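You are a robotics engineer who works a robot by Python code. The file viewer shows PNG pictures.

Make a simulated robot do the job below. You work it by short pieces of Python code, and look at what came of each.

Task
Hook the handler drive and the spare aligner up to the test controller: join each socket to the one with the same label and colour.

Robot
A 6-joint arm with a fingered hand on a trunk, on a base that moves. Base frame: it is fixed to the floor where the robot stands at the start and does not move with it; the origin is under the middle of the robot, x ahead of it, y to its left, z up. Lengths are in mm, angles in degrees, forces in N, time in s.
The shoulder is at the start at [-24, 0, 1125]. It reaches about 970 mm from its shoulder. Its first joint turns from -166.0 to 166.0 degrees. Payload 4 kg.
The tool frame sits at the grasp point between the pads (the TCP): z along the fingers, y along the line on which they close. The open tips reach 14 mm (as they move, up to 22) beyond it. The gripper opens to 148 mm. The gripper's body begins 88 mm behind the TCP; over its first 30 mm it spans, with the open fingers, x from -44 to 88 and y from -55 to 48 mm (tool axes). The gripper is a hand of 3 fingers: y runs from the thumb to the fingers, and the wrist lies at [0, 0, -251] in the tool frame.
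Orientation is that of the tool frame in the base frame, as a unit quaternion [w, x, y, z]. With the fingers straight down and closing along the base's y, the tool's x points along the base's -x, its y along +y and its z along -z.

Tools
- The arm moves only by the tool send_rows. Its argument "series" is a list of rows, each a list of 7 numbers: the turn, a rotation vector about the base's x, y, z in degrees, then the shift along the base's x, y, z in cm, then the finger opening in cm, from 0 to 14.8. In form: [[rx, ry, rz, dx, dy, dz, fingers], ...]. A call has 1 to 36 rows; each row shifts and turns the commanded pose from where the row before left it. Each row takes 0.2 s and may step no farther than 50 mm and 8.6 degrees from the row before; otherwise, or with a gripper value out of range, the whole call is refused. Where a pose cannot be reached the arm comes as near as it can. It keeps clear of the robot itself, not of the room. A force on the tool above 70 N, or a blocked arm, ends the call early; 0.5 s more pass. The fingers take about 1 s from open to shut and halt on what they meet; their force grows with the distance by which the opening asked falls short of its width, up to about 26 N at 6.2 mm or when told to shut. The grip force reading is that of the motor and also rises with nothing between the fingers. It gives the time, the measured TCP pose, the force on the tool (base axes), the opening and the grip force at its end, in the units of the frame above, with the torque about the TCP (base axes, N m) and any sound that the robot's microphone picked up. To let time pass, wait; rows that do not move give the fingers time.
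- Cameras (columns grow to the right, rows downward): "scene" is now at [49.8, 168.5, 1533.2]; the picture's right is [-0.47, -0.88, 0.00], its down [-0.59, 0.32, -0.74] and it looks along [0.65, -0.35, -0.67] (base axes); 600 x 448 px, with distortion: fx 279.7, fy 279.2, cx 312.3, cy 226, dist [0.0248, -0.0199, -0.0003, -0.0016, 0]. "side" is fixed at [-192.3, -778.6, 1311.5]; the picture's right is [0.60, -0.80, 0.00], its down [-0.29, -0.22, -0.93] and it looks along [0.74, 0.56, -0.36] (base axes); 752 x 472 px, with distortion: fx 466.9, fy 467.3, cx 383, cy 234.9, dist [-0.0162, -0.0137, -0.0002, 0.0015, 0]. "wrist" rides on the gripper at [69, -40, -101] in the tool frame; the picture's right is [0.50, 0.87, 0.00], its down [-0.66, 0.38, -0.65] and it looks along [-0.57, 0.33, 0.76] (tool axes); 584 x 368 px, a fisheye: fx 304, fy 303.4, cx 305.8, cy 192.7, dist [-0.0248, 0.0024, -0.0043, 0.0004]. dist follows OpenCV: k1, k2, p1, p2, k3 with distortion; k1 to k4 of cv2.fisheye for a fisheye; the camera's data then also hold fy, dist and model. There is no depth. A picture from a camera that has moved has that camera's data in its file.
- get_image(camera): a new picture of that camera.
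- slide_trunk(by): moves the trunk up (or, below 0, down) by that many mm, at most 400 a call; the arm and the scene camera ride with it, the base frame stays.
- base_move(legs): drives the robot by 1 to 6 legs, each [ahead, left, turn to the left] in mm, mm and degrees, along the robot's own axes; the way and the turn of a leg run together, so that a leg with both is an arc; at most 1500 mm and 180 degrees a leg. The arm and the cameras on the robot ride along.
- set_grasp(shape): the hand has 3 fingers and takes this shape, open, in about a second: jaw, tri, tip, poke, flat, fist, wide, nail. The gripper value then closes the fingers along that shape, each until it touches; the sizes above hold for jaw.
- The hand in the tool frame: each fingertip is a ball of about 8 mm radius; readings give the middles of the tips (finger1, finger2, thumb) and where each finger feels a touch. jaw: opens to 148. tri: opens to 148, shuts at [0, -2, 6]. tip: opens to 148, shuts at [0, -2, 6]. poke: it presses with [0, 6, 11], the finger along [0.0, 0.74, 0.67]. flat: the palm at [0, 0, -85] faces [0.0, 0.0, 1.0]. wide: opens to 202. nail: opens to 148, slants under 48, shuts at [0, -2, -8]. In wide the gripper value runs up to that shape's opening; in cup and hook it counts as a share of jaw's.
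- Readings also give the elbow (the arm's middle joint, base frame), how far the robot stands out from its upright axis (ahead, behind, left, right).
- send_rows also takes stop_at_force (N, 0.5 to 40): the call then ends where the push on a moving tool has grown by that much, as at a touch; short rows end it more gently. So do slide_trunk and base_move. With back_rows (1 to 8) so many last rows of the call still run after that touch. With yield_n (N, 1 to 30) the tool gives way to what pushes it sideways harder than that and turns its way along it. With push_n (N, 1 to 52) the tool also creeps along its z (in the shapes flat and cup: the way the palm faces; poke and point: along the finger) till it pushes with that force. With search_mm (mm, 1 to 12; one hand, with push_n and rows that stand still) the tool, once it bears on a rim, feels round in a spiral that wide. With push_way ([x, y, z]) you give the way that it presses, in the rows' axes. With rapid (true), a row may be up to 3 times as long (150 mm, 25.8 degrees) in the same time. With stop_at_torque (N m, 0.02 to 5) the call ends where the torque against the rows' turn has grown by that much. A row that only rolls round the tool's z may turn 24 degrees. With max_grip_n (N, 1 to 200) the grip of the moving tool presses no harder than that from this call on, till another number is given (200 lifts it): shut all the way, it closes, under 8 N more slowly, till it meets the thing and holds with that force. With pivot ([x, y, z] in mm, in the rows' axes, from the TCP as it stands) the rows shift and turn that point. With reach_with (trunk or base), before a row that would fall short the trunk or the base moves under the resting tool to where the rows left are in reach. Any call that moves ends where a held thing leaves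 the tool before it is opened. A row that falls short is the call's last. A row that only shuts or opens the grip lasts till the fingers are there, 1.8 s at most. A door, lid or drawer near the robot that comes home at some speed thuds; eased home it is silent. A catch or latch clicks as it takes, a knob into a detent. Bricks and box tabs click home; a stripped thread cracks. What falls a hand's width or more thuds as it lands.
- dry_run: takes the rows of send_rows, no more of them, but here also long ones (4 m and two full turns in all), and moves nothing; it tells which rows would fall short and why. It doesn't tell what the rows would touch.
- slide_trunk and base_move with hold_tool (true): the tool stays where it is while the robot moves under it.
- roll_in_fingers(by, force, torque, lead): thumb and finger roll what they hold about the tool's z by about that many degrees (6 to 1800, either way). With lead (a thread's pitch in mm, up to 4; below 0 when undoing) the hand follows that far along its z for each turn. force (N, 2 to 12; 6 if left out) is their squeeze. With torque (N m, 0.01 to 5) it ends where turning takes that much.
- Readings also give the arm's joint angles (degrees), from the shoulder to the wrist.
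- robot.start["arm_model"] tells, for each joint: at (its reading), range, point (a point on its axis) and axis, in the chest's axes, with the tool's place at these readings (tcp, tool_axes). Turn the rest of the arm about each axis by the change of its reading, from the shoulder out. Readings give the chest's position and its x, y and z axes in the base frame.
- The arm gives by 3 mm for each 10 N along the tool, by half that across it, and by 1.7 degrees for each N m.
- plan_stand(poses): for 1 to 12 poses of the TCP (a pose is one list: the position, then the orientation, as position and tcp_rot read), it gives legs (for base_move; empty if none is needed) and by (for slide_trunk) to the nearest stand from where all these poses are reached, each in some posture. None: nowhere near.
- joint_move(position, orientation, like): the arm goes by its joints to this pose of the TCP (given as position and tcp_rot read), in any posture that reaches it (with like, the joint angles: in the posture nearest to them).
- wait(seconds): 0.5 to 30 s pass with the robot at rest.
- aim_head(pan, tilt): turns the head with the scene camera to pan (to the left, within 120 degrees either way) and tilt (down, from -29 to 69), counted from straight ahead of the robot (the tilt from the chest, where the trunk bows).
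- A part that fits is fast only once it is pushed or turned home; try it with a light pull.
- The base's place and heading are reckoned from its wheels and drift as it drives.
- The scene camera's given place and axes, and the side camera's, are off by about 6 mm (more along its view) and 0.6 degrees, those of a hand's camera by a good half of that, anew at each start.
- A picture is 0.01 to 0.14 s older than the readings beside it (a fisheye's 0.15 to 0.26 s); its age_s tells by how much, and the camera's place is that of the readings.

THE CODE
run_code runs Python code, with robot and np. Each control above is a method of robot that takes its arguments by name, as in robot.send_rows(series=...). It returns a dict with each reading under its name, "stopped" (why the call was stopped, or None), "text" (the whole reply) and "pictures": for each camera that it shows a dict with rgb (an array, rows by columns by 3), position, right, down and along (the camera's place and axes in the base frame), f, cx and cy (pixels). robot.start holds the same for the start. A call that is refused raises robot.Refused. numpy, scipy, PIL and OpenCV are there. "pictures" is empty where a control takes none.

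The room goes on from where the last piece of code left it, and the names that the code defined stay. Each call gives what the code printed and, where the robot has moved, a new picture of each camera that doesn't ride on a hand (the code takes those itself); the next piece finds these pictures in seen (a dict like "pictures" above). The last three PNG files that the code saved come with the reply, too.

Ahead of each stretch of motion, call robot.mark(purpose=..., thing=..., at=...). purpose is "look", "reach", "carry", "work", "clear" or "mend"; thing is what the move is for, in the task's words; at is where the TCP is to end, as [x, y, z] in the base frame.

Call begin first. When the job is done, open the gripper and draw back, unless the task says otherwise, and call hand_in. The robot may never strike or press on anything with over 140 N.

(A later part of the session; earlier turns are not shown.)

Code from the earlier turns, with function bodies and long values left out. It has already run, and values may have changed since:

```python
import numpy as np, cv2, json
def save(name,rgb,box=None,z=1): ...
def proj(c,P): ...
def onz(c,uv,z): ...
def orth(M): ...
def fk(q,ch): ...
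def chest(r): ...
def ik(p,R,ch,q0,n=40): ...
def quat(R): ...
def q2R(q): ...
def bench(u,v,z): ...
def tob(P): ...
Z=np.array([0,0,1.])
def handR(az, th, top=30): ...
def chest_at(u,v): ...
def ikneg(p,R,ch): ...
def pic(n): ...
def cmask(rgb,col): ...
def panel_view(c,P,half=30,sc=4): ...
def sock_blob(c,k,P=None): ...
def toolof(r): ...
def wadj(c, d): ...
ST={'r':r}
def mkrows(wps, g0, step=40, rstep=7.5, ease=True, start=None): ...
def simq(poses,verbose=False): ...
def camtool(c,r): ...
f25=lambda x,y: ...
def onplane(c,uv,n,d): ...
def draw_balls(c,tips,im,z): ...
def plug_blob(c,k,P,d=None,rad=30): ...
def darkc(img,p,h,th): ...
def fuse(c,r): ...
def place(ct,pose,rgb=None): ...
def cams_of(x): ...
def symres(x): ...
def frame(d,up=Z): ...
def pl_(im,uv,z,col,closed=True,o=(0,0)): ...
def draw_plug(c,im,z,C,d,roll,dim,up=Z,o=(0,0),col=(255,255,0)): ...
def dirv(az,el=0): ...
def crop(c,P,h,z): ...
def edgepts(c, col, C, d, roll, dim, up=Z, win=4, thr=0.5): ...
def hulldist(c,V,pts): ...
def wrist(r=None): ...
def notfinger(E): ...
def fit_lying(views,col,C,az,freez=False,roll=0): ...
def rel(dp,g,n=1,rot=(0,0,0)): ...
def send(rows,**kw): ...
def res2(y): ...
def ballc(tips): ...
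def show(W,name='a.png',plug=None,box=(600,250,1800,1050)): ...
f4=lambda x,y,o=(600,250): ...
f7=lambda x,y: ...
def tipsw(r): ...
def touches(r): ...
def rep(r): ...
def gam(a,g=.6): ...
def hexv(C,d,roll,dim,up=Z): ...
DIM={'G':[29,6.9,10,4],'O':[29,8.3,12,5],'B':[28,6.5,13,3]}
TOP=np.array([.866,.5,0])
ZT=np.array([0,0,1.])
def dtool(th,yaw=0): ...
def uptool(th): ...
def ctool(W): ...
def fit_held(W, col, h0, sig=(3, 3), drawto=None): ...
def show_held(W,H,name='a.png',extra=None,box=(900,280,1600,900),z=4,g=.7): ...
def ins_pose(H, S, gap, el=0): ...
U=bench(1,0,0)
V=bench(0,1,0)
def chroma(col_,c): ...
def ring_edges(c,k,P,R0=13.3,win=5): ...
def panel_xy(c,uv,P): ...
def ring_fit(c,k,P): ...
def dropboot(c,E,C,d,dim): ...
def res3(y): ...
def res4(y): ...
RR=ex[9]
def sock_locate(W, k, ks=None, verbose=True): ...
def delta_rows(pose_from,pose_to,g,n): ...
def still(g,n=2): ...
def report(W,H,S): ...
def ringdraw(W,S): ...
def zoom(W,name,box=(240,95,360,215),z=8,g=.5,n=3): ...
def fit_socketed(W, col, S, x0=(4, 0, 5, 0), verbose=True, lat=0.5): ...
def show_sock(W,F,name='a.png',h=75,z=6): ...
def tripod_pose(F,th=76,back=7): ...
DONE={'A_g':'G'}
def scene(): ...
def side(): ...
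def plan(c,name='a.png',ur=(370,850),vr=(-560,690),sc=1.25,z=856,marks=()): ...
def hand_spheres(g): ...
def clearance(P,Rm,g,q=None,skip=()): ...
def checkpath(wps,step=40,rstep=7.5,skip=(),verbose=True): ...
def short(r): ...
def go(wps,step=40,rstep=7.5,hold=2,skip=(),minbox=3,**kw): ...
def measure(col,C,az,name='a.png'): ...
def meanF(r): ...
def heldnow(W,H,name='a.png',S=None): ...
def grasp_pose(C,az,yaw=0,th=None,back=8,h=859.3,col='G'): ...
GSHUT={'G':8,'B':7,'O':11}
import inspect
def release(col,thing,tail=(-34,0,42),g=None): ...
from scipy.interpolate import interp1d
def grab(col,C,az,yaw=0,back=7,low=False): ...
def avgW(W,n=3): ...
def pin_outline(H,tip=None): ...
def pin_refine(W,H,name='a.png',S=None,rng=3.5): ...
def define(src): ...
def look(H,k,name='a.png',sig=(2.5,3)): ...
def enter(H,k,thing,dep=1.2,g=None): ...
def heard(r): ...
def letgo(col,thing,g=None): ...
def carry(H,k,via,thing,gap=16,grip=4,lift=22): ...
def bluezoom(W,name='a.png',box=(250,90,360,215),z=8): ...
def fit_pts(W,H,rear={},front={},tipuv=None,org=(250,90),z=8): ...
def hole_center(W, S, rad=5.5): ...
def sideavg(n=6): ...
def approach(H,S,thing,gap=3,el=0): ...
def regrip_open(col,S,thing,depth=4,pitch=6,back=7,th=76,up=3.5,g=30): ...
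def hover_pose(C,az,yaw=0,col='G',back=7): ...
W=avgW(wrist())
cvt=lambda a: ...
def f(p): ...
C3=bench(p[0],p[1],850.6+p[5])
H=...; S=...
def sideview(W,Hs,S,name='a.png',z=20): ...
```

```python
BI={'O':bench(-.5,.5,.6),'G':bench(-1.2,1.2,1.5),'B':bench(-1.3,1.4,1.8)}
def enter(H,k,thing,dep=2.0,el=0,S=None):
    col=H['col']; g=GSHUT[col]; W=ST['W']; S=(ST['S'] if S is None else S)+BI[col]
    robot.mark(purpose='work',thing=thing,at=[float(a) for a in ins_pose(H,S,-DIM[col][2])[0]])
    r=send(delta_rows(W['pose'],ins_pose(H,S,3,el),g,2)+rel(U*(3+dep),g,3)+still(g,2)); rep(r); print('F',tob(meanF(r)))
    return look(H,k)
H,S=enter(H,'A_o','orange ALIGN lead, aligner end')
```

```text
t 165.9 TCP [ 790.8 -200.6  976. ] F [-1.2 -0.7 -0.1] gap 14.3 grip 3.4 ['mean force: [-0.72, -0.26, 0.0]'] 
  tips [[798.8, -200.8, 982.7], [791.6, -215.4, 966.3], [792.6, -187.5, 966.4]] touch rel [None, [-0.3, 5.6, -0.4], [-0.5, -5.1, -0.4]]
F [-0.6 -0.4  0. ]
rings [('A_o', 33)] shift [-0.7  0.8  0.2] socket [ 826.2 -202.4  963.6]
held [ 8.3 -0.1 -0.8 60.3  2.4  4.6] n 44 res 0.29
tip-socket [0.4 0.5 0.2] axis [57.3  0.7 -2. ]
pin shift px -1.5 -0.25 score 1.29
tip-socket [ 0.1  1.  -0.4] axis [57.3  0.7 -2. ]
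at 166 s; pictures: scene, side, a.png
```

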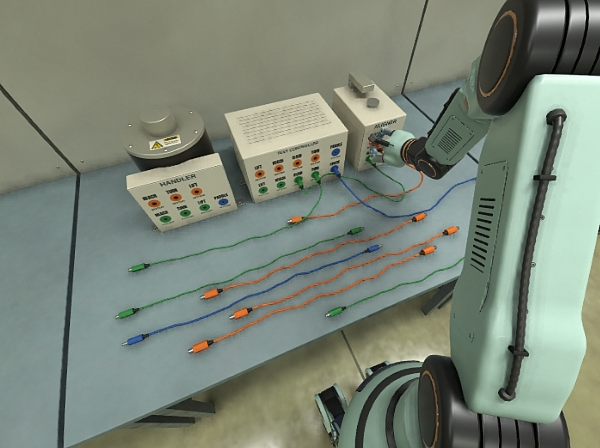

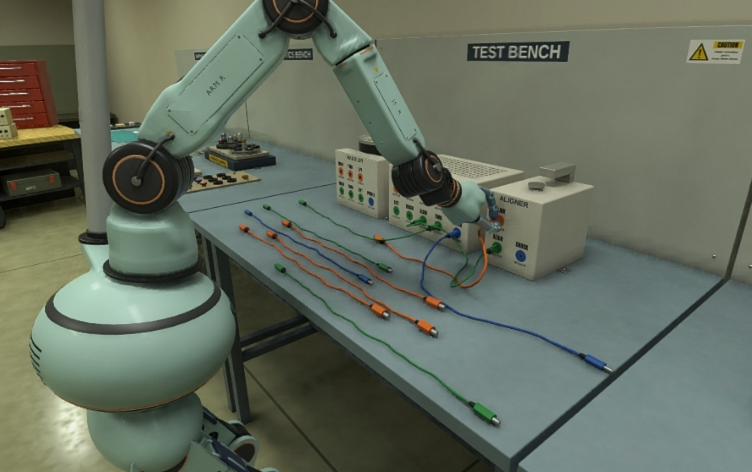

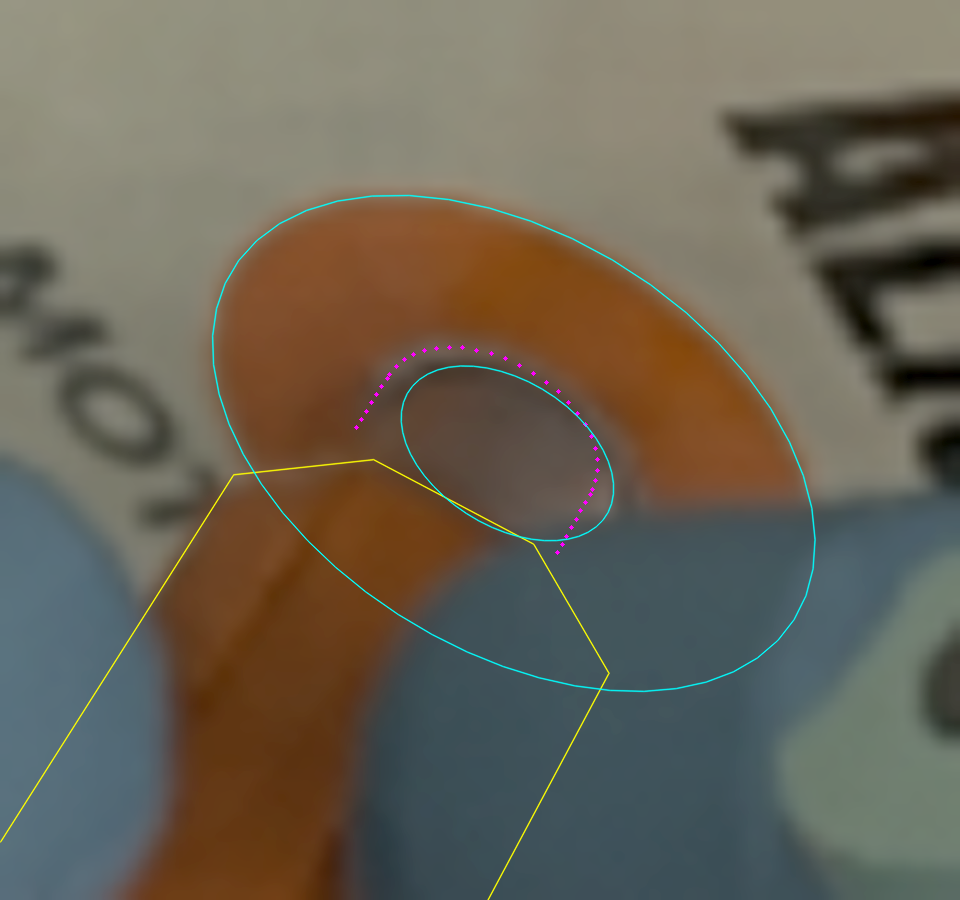

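```python
r=send(rel(bench(2,-.3,-.6),8,1)+rel(bench(3,0,0),0,2)+still(0,2),max_grip_n=12); rep(r); print('F',tob(meanF(r)))
W=avgW(wrist()); zoom(W,'b.png',(240,90,370,215),7,.6)
```

```text
t 167.2 TCP [ 793.5 -201.6  976. ] F [-2.8  0.   0.8] gap 13.9 grip 12.0 ['mean force: [-3.57, 1.4, 1.25]'] 
  tips [[800.0, -201.7, 980.9], [794.3, -216.5, 966.3], [795.4, -190.0, 967.5]] touch rel [[4.0, -1.3, -6.3], [-0.0, 5.4, 0.1], [-0.6, -4.0, 0.1]]
F [-3.8  0.5  1.2]
at 167 s; pictures: scene, side, b.png
```

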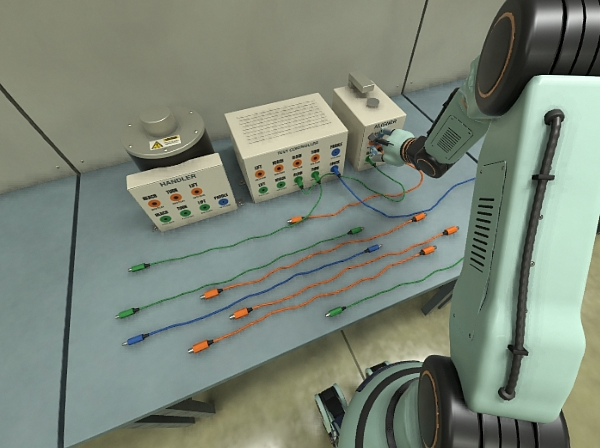

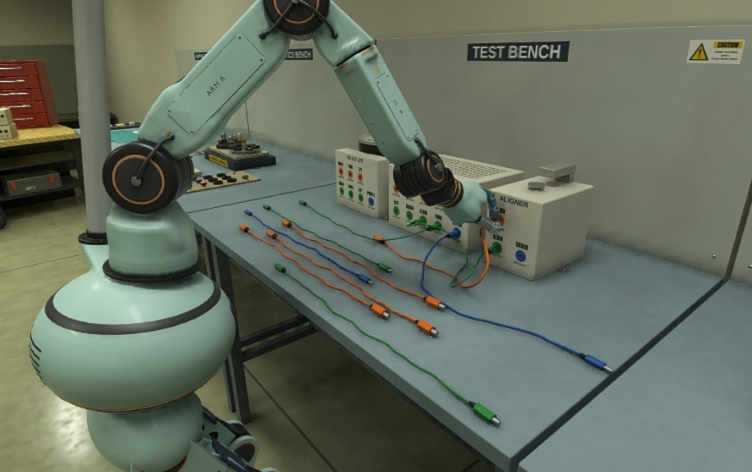

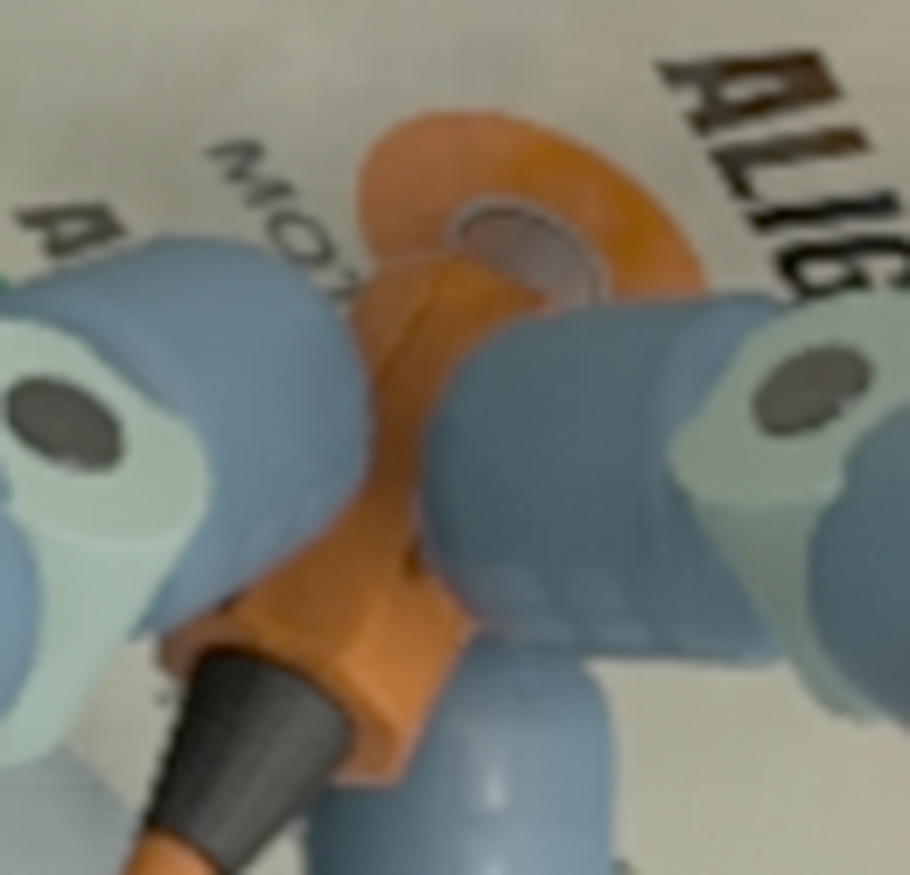

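```python
r=send(rel(bench(12,0,0),0,6)+still(0,2),max_grip_n=14,stop_at_force=14); rep(r); print('F',tob(meanF(r)))
W=avgW(wrist()); zoom(W,'b.png',(240,90,370,215),7,.6)
```

```text
t 169.0 TCP [ 802.1 -201.4  976. ] F [-11.2   0.8   2.8] gap 14.8 grip 14.4 ['mean force: [-10.15, 3.68, 2.22]', 'heard: snap'] 
  tips [[807.0, -201.2, 979.7], [802.1, -215.8, 966.0], [802.7, -189.3, 967.0]] touch rel [[5.2, 0.6, -5.9], [0.0, 6.1, 0.1], [1.0, -4.6, -0.4]]
F [-10.7   1.1   2.2]
at 169 s; pictures: scene, side, b.png
```

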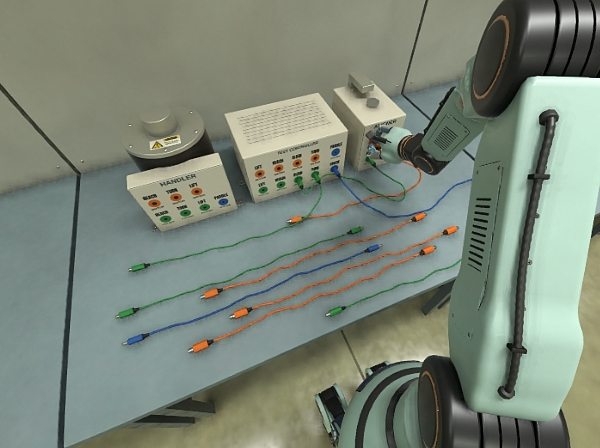

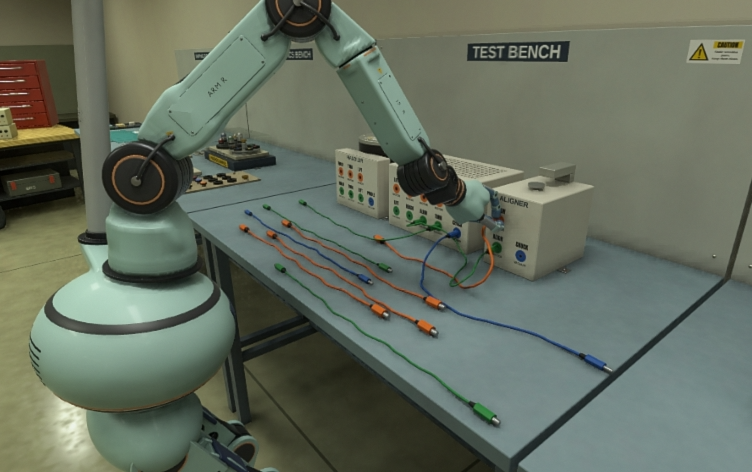

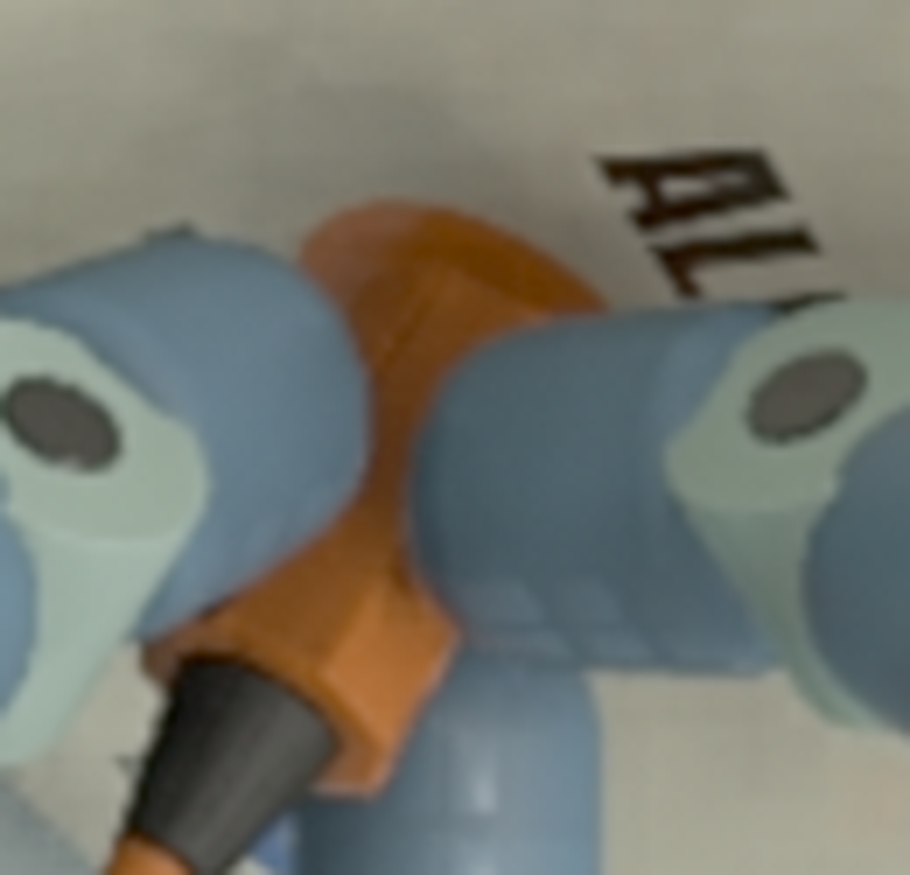

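```python
DONE['A_o']='O'
def sceneavg(n=5):
    c=dict(scene()); c['rgb']=np.mean([c['rgb']]+[pic('scene')['rgb'] for _ in range(n)],0).round().astype(np.uint8); return c
sc_=sceneavg(); sd=sideavg()
save('a.png',gam(sc_['rgb'],.8),(260,150,440,240),6); save('b.png',gam(sd['rgb'],.7),(350,205,530,305),6)
plan(sc_,'c.png',(580,850),(-350,250),1.9)
```

```text
at 169 s; pictures: a.png, b.png, c.png
```

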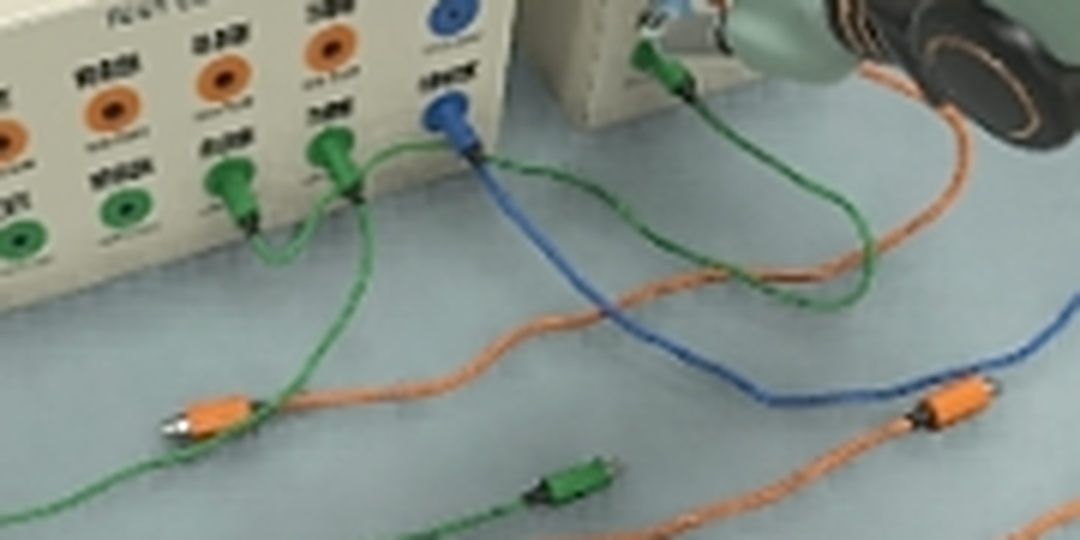

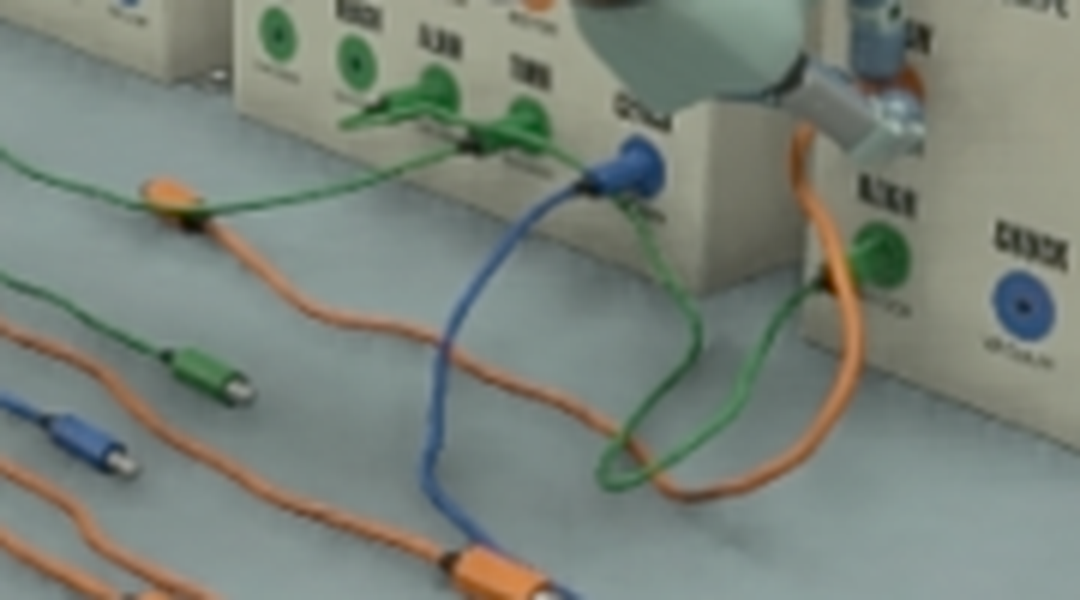

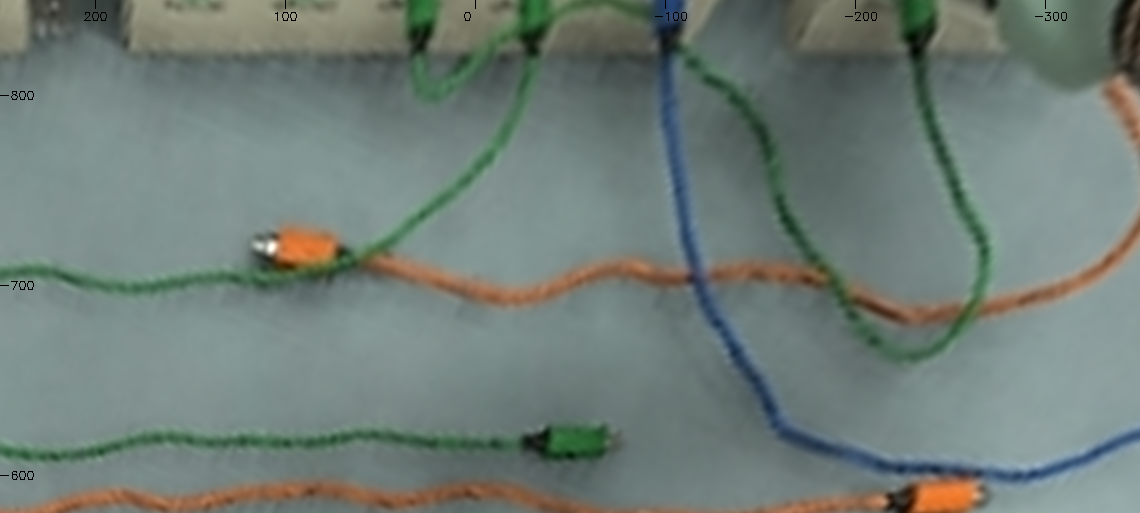

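```python
def cable3d(c1,pts1,c2,pts2,zr=(850,980)):
    pts2=np.array(pts2,float); cv=interp1d(np.arange(len(pts2)),pts2,axis=0)(np.linspace(0,len(pts2)-1,400)); out=[]
    for w in pts1:
        zs=np.arange(*zr,.5); P=np.array([onz(c1,w,z)[0] for z in zs]); d=np.linalg.norm(proj(c2,P)[:,None]-cv[None],axis=2).min(1)
        loc=[i for i in range(len(zs)) if d[i]<=d[max(i-1,0)] and d[i]<=d[min(i+1,len(zs)-1)] and d[i]<1.2]
        print([tob(P[i]).round(0).tolist() for i in loc]); out+=[tob(P[loc[0]])] if loc else []
    return np.array(out)
A=lambda a:np.array(a)/6+[260,150]-.5; B=lambda a:np.array(a)/6+[350,205]-.5
g2=cable3d(sc_,A([(362,205),(368,260),(345,325),(305,375),(275,405),(235,433),(180,458),(120,475)]),sd,B([(465,148),(400,172),(330,195),(260,206),(200,210),(140,207),(80,193),(30,172),(0,152)]))
o1=cable3d(sc_,A([(865,70),(915,92),(955,120),(965,160),(945,205),(890,243),(830,270)]),sd,B([(805,135),(800,180),(830,235),(852,300),(852,370),(825,425),(790,465),(740,487),(690,495),(650,470)]))
p,res,n=fit_lying([sc_],'O',bench(718,88,858.8),85); print(tob(p[:3]),p[3],res,n)
```

```text
[[785.0, -14.0, 896.0]]
[[756.0, -5.0, 890.0]]
[[730.0, 18.0, 879.0]]
[[716.0, 45.0, 870.0]]
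[[708.0, 64.0, 866.0]]
[[703.0, 87.0, 861.0]]
[[704.0, 115.0, 855.0]]
[[709.0, 144.0, 850.0]]
[[727.0, -254.0, 949.0]]
[[711.0, -275.0, 940.0]]
[[695.0, -291.0, 930.0]]
[[683.0, -295.0, 912.0]]
[[676.0, -287.0, 891.0]]
[[678.0, -262.0, 871.0]]
[[684.0, -234.0, 857.0]]
[716.   88.9 858.8] 80.21658191373591 0.12865809355145075 [12]
at 169 s; pictures: none, as the robot has not moved
```

```python
p,res,n=fit_lying([sc_],'G',bench(732,521,857.4),87); print(tob(p[:3]),p[3],res,n)
C=bench(732,521,857.4); az=87
r=letgo('O','orange ALIGN lead')
ph,Rh=hover_pose(C,az,0,'G')
robot.mark(purpose='reach',thing='green TURN lead, handler end',at=[float(a) for a in grasp_pose(C,az,col='G')[0]])
r=go([(bench(735,-185,1000),handR(0,55),30),(bench(700,200,965),handR(50,55),28),(ph,Rh,28)],step=46,rstep=8)
C2,az2=measure('G',C,az); save('c.png',ST['W']['rgb'],None,2)
```

```text
[731.1 515.5 857.4] 85.49073246237556 0.28707511517291096 [22]
t 170.3 TCP [ 786.9 -202.1  975.8] F [ 0.4 -0.3 -0.8] gap 33.7 grip 0.2 [] 
20 rows {'box': (35.7, 'row', 0, np.int64(0)), 'table': (14.4, 'row', 19, np.int64(10)), 'plug': (15.3, 'row', 0, np.int64(10), 'A_o')} J4 -97.0 -53.0 J5 -38.0 J6 81.0 108.0 maxstep 9.0
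t 174.9 TCP [730.8 495.9 887.2] F [-0.7 -0.4 -0.5] gap 26.9 grip 0.0 ['mean force: [0.03, 0.21, -0.07]'] 
plug [729.8 517.5 857.4] 86.0 moved [-2.2 -3.5 -0. ] n 87 res 0.26
at 175 s; pictures: scene, side, a.png, c.png
```

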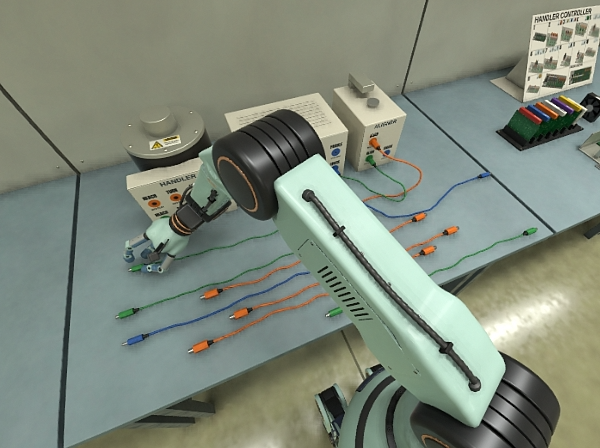

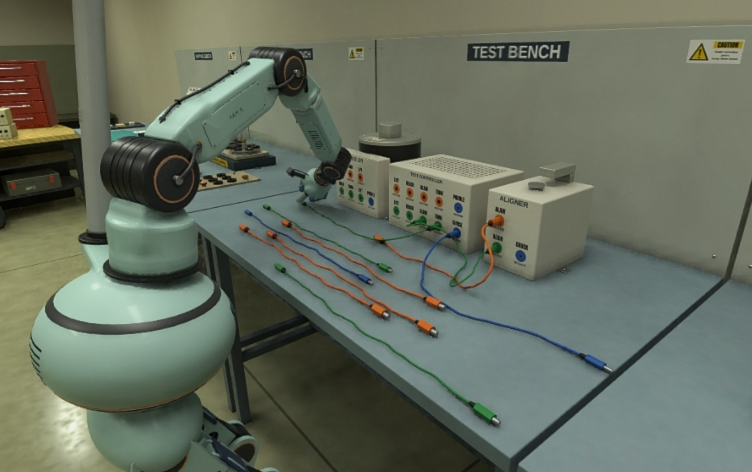

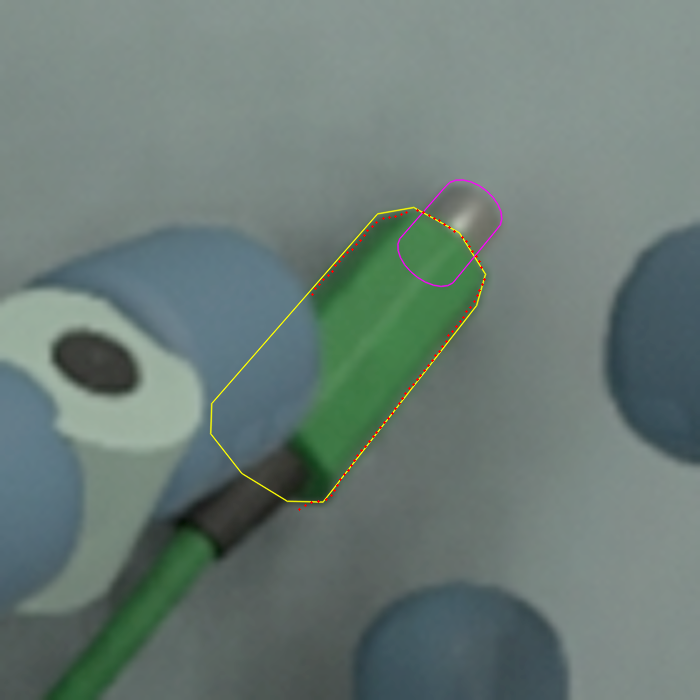

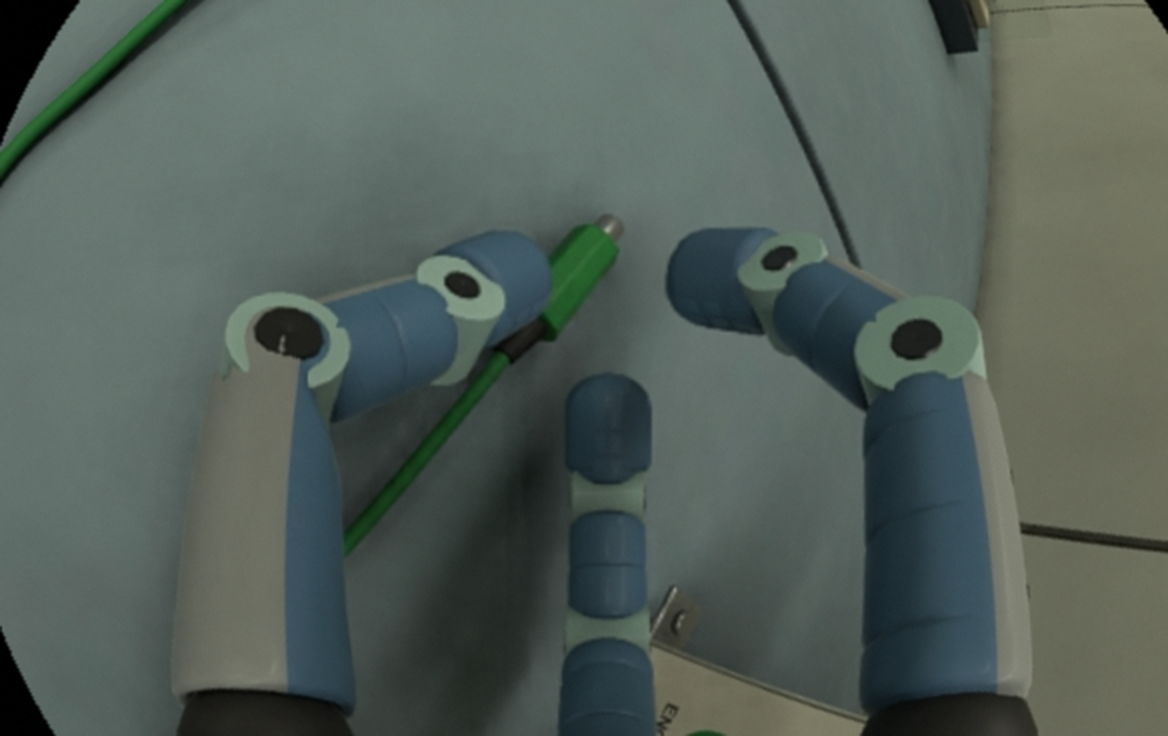

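```python
H=grab('G',C2,az2,0,back=7,pre=5)
```

```text
t 176.4 TCP [729.5 509.2 870.5] F [-1.5  0.2  5.8] gap 27.7 grip 0.0 ['mean force: [-1.27, 0.89, 4.44]'] 
  tips [[731.0, 526.7, 885.5], [748.6, 506.1, 858.2], [711.4, 509.0, 858.5]] touch rel [None, [2.2, 0.6, -8.9], [1.1, 4.1, -9.2]]
t 177.8 TCP [728.2 508.9 869.2] F [-1.7 -1.3  3.1] gap 11.0 grip 2.8 ['mean force: [-1.13, -0.11, 3.37]'] 
  tips [[729.2, 517.4, 874.8], [741.5, 509.7, 861.4], [716.3, 511.1, 859.9]] touch rel [None, [-4.5, -0.4, -1.2], [4.4, 1.9, -4.0]]
held [10.5  0.1 -3.9 56.1 -0.6 -2.8] n 32 res 0.22
at 178 s; pictures: scene, side, a.png, c.png
```

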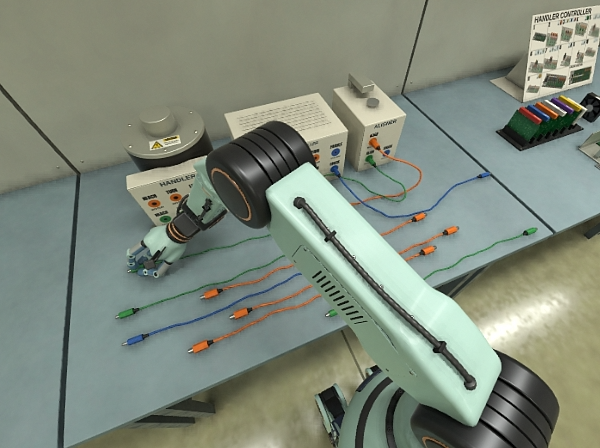

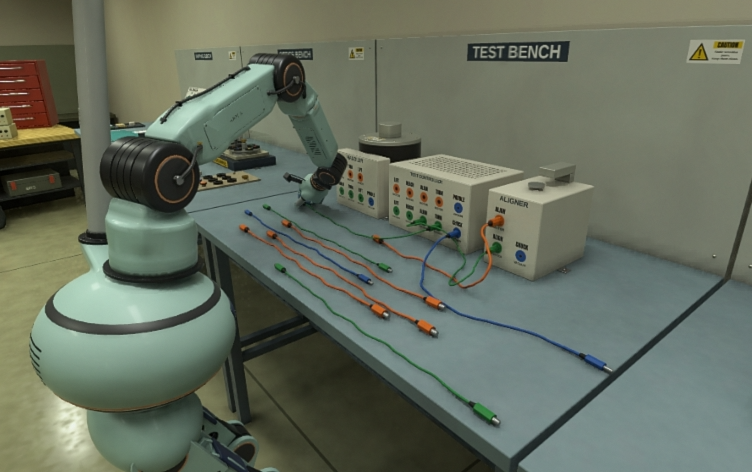

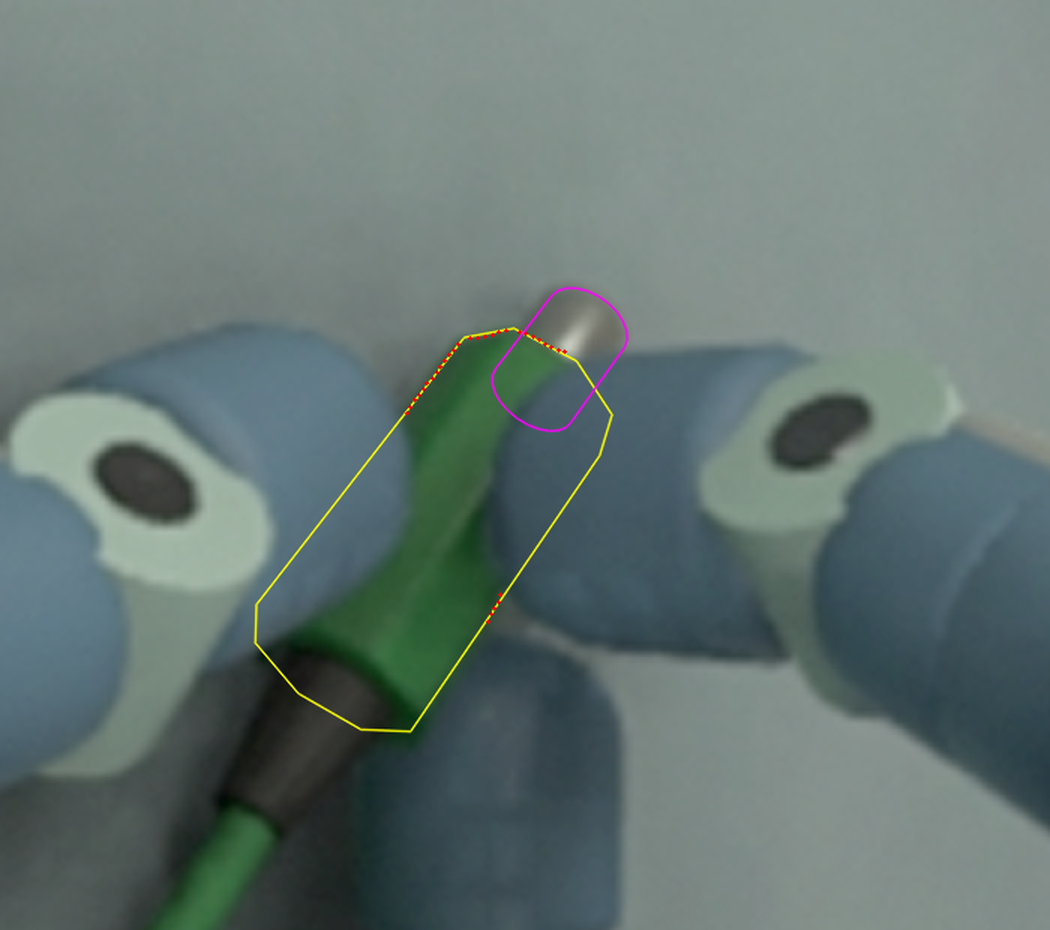

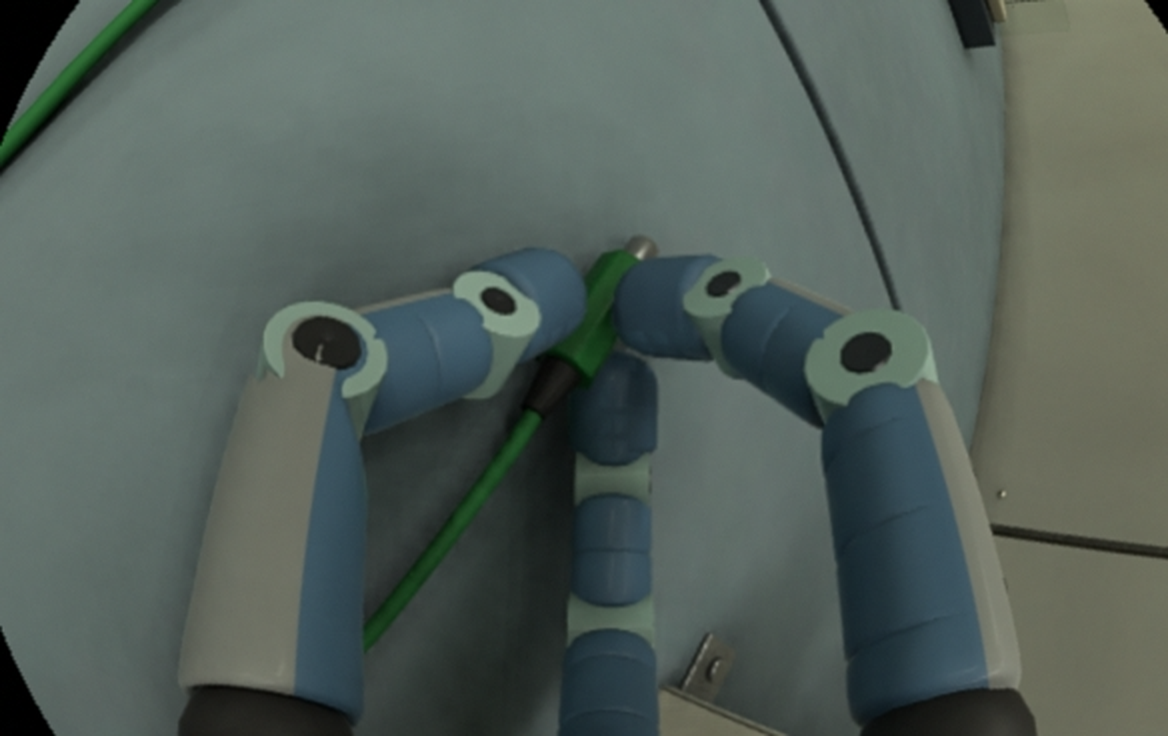

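```python
GSHUT['G']=7
H=fit_held(wrist(),'G',[8.5,0,-2.8,55,0,0],sig=(1,2))
H,S=carry(H,'H_gT',[(bench(675,420,900),handR(68,55)),(bench(680,360,912),handR(25,55))],'green TURN lead, handler end',grip=3.5,lift=18)
```

```text
held [10.3  0.1 -4.  55.2 -0.2 -4.2] n 33 res 0.24
15 rows {'box': (31.7, 'row', 14, np.int64(0)), 'table': (18.6, 'row', 0, np.int64(10)), 'plug': (99.0, 'row', 0, 0)} J4 -95.0 59.0 J5 -40.0 J6 28.0 109.0 maxstep 13.0
t 181.2 TCP [776.5 372.5 908. ] F [-0.4 -0.8  0.1] gap 14.0 grip 2.6 ['mean force: [0.61, 0.05, -0.56]'] 
  tips [[783.8, 372.6, 913.2], [776.7, 359.1, 899.1], [775.8, 384.0, 899.7]] touch rel [None, [0.8, 5.2, 0.3], [0.7, -5.6, -0.3]]
rings [('H_oT', 60), ('H_oL', 49), ('H_gR', 39), ('H_gT', 60)] shift [0.2 0.5 1.4] socket [827.  371.5 899.5]
held [12.5  0.1 -4.1 55.5 -0.4 -2. ] n 31 res 0.12
tip-socket [-14.6   0.4  -3.9] axis [57.3  0.3 -0.6]
pin shift px 0.5 -0.5 score 4.15
tip-socket [-14.4   0.5  -3.7] axis [57.3  0.3 -0.6]
at 181 s; pictures: scene, side, a.png, c.png, b.png
```

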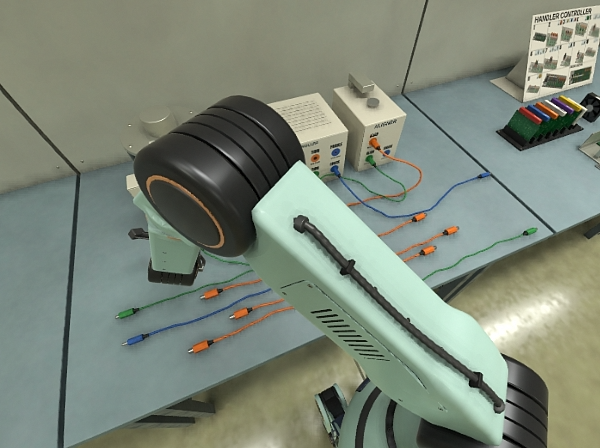

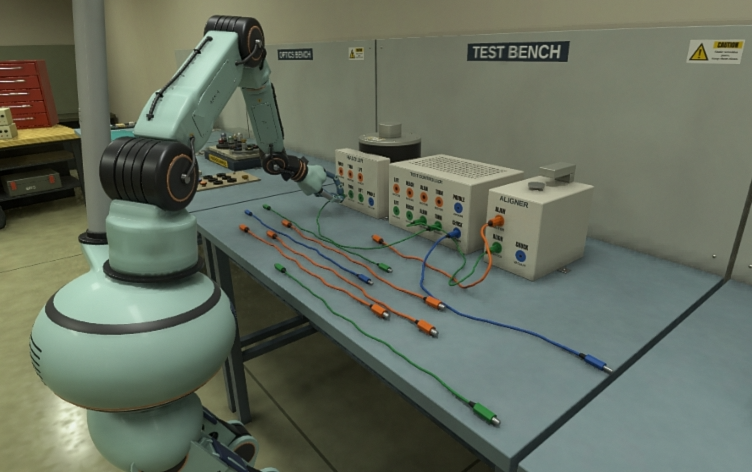

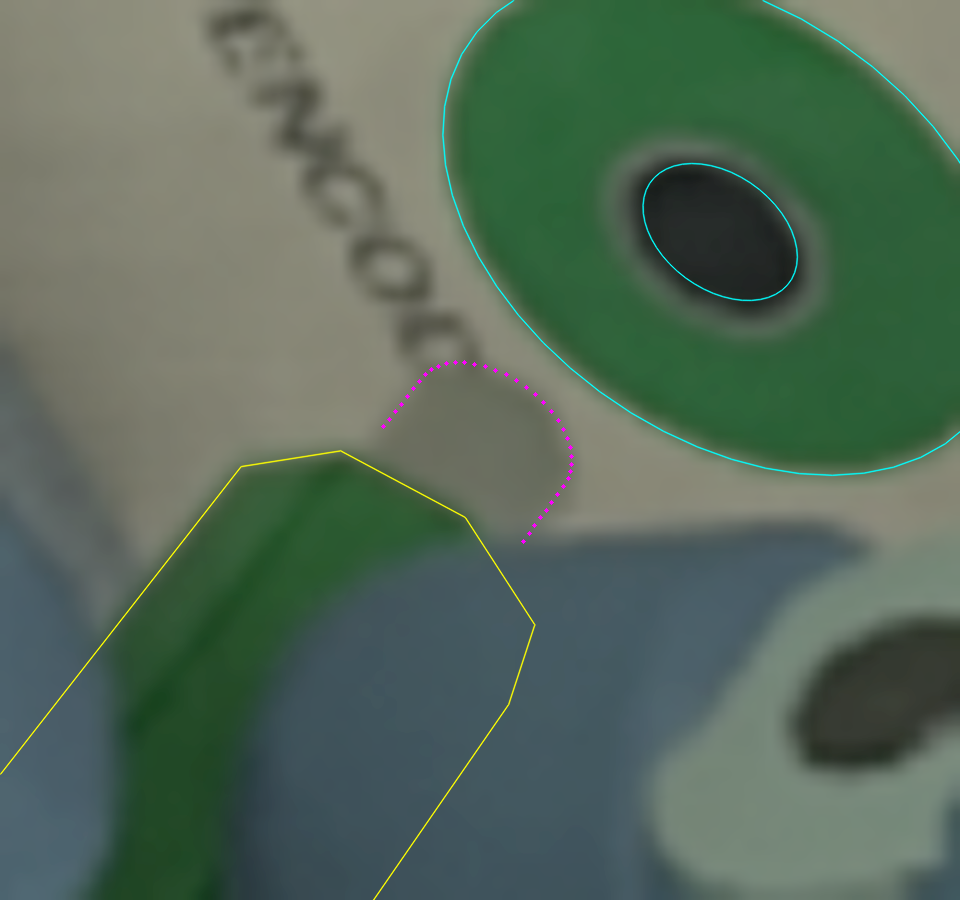

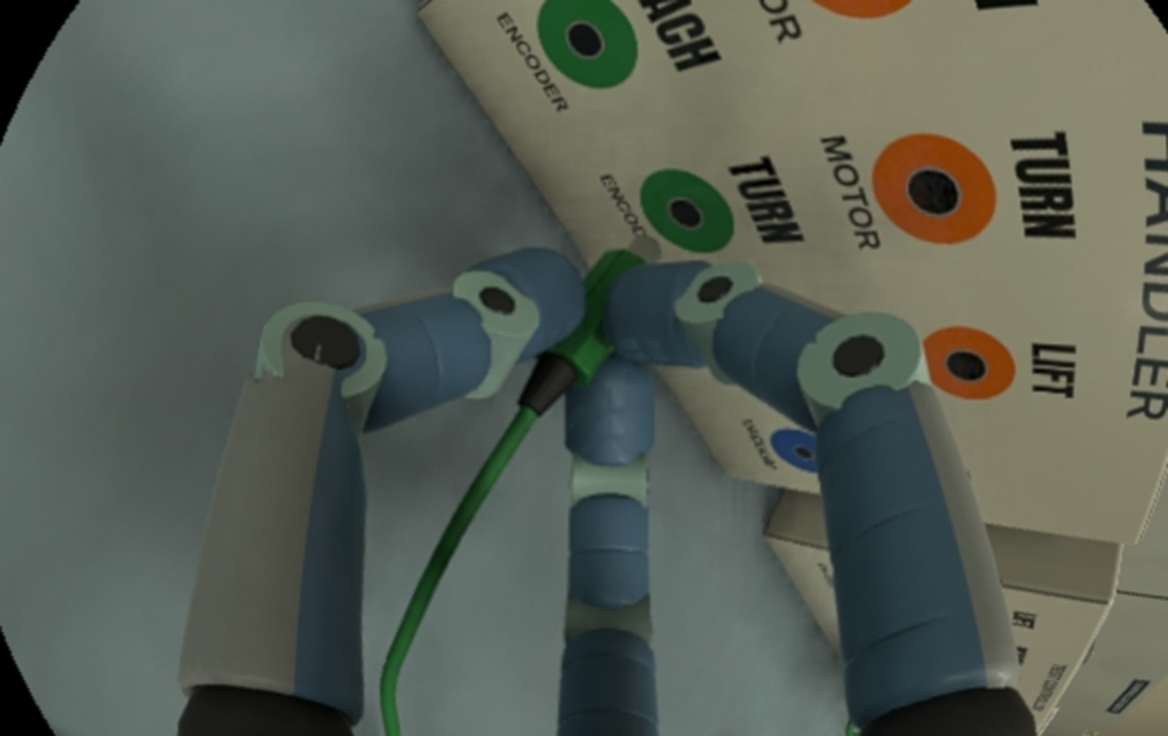

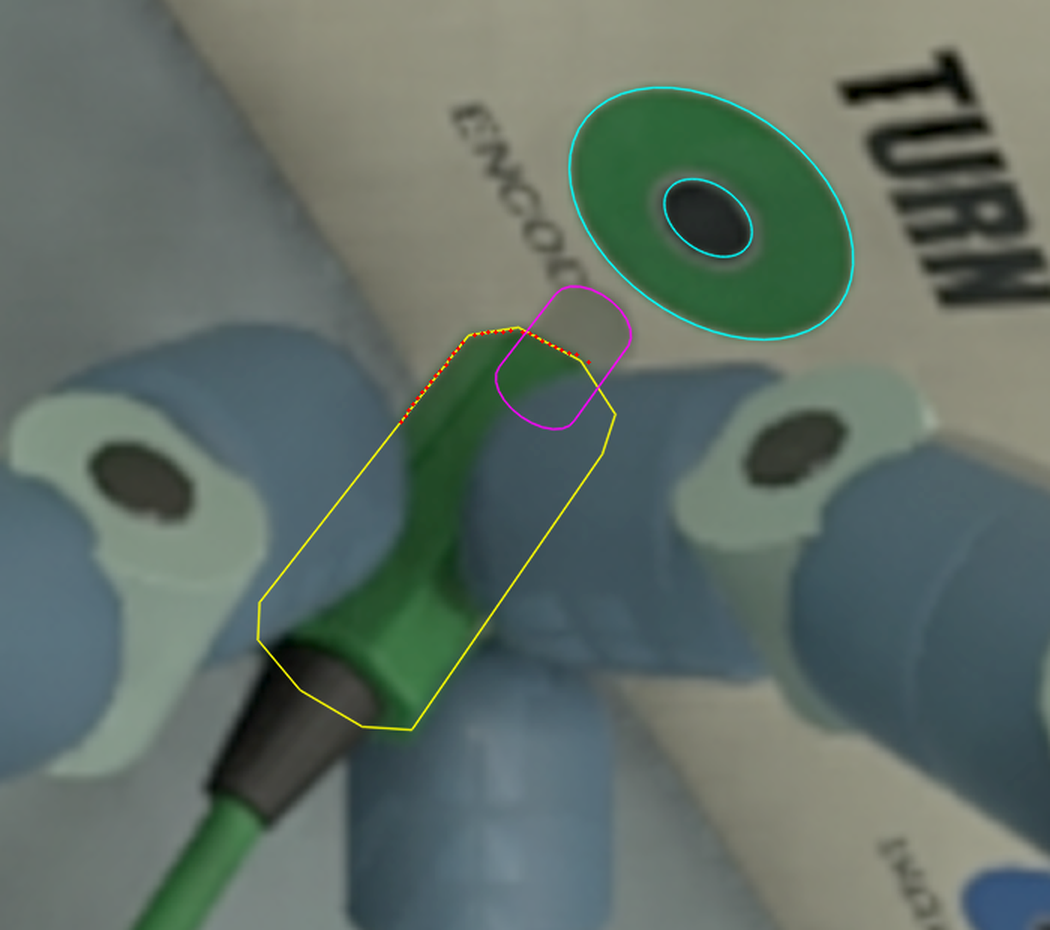

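```python
src=inspect.getsource(fit_held).replace("E=E[notfinger(E)]","E=E[notfinger(E)|((E[:,1]>181)&(E[:,0]>284))]").replace("pin=W['tips'][1:].mean(0);","pin=W['tips'][1:].mean(0); lat=np.cross(TOP,ZT); pin=pin-lat*(pin@lat-PINLAT)*.7;")
lat=np.cross(TOP,ZT)
samples=[([-11.8,7.5,5.0],[-0.2,-14.8,5.8]),([-9.0,7.7,6.9],[0.4,-14.5,6.8]),([-9.0,7.7,6.9],[0.2,-13.2,5.8]),tuple(ST['r']['fingertips'][1:])]
print([round(float(np.mean(s,0)@lat),2) for s in samples],lat)
PINLAT=float(np.mean([np.mean(s,0)@lat for s in samples])); define(src)
H,S=look(H,'H_gT'); show_held(ST['W'],H,'b.png',ringdraw(ST['W'],S))
```

```text
[0.16, 0.79, 0.18, -0.86] [ 0.5 -0.9  0. ]
rings [('H_oT', 60), ('H_oL', 49), ('H_gR', 39), ('H_gT', 60)] shift [0.2 0.5 1.4] socket [827.  371.5 899.5]
held [10.8  0.1 -2.7 54.1  0.8  0.3] n 46 res 0.28
tip-socket [-16.3   1.9  -1.7] axis [57.3  1.5  0.9]
pin shift px 0.0 0.0 score 3.95
tip-socket [-16.3   1.9  -1.7] axis [57.3  1.5  0.9]
at 181 s; pictures: a.png, b.png
```

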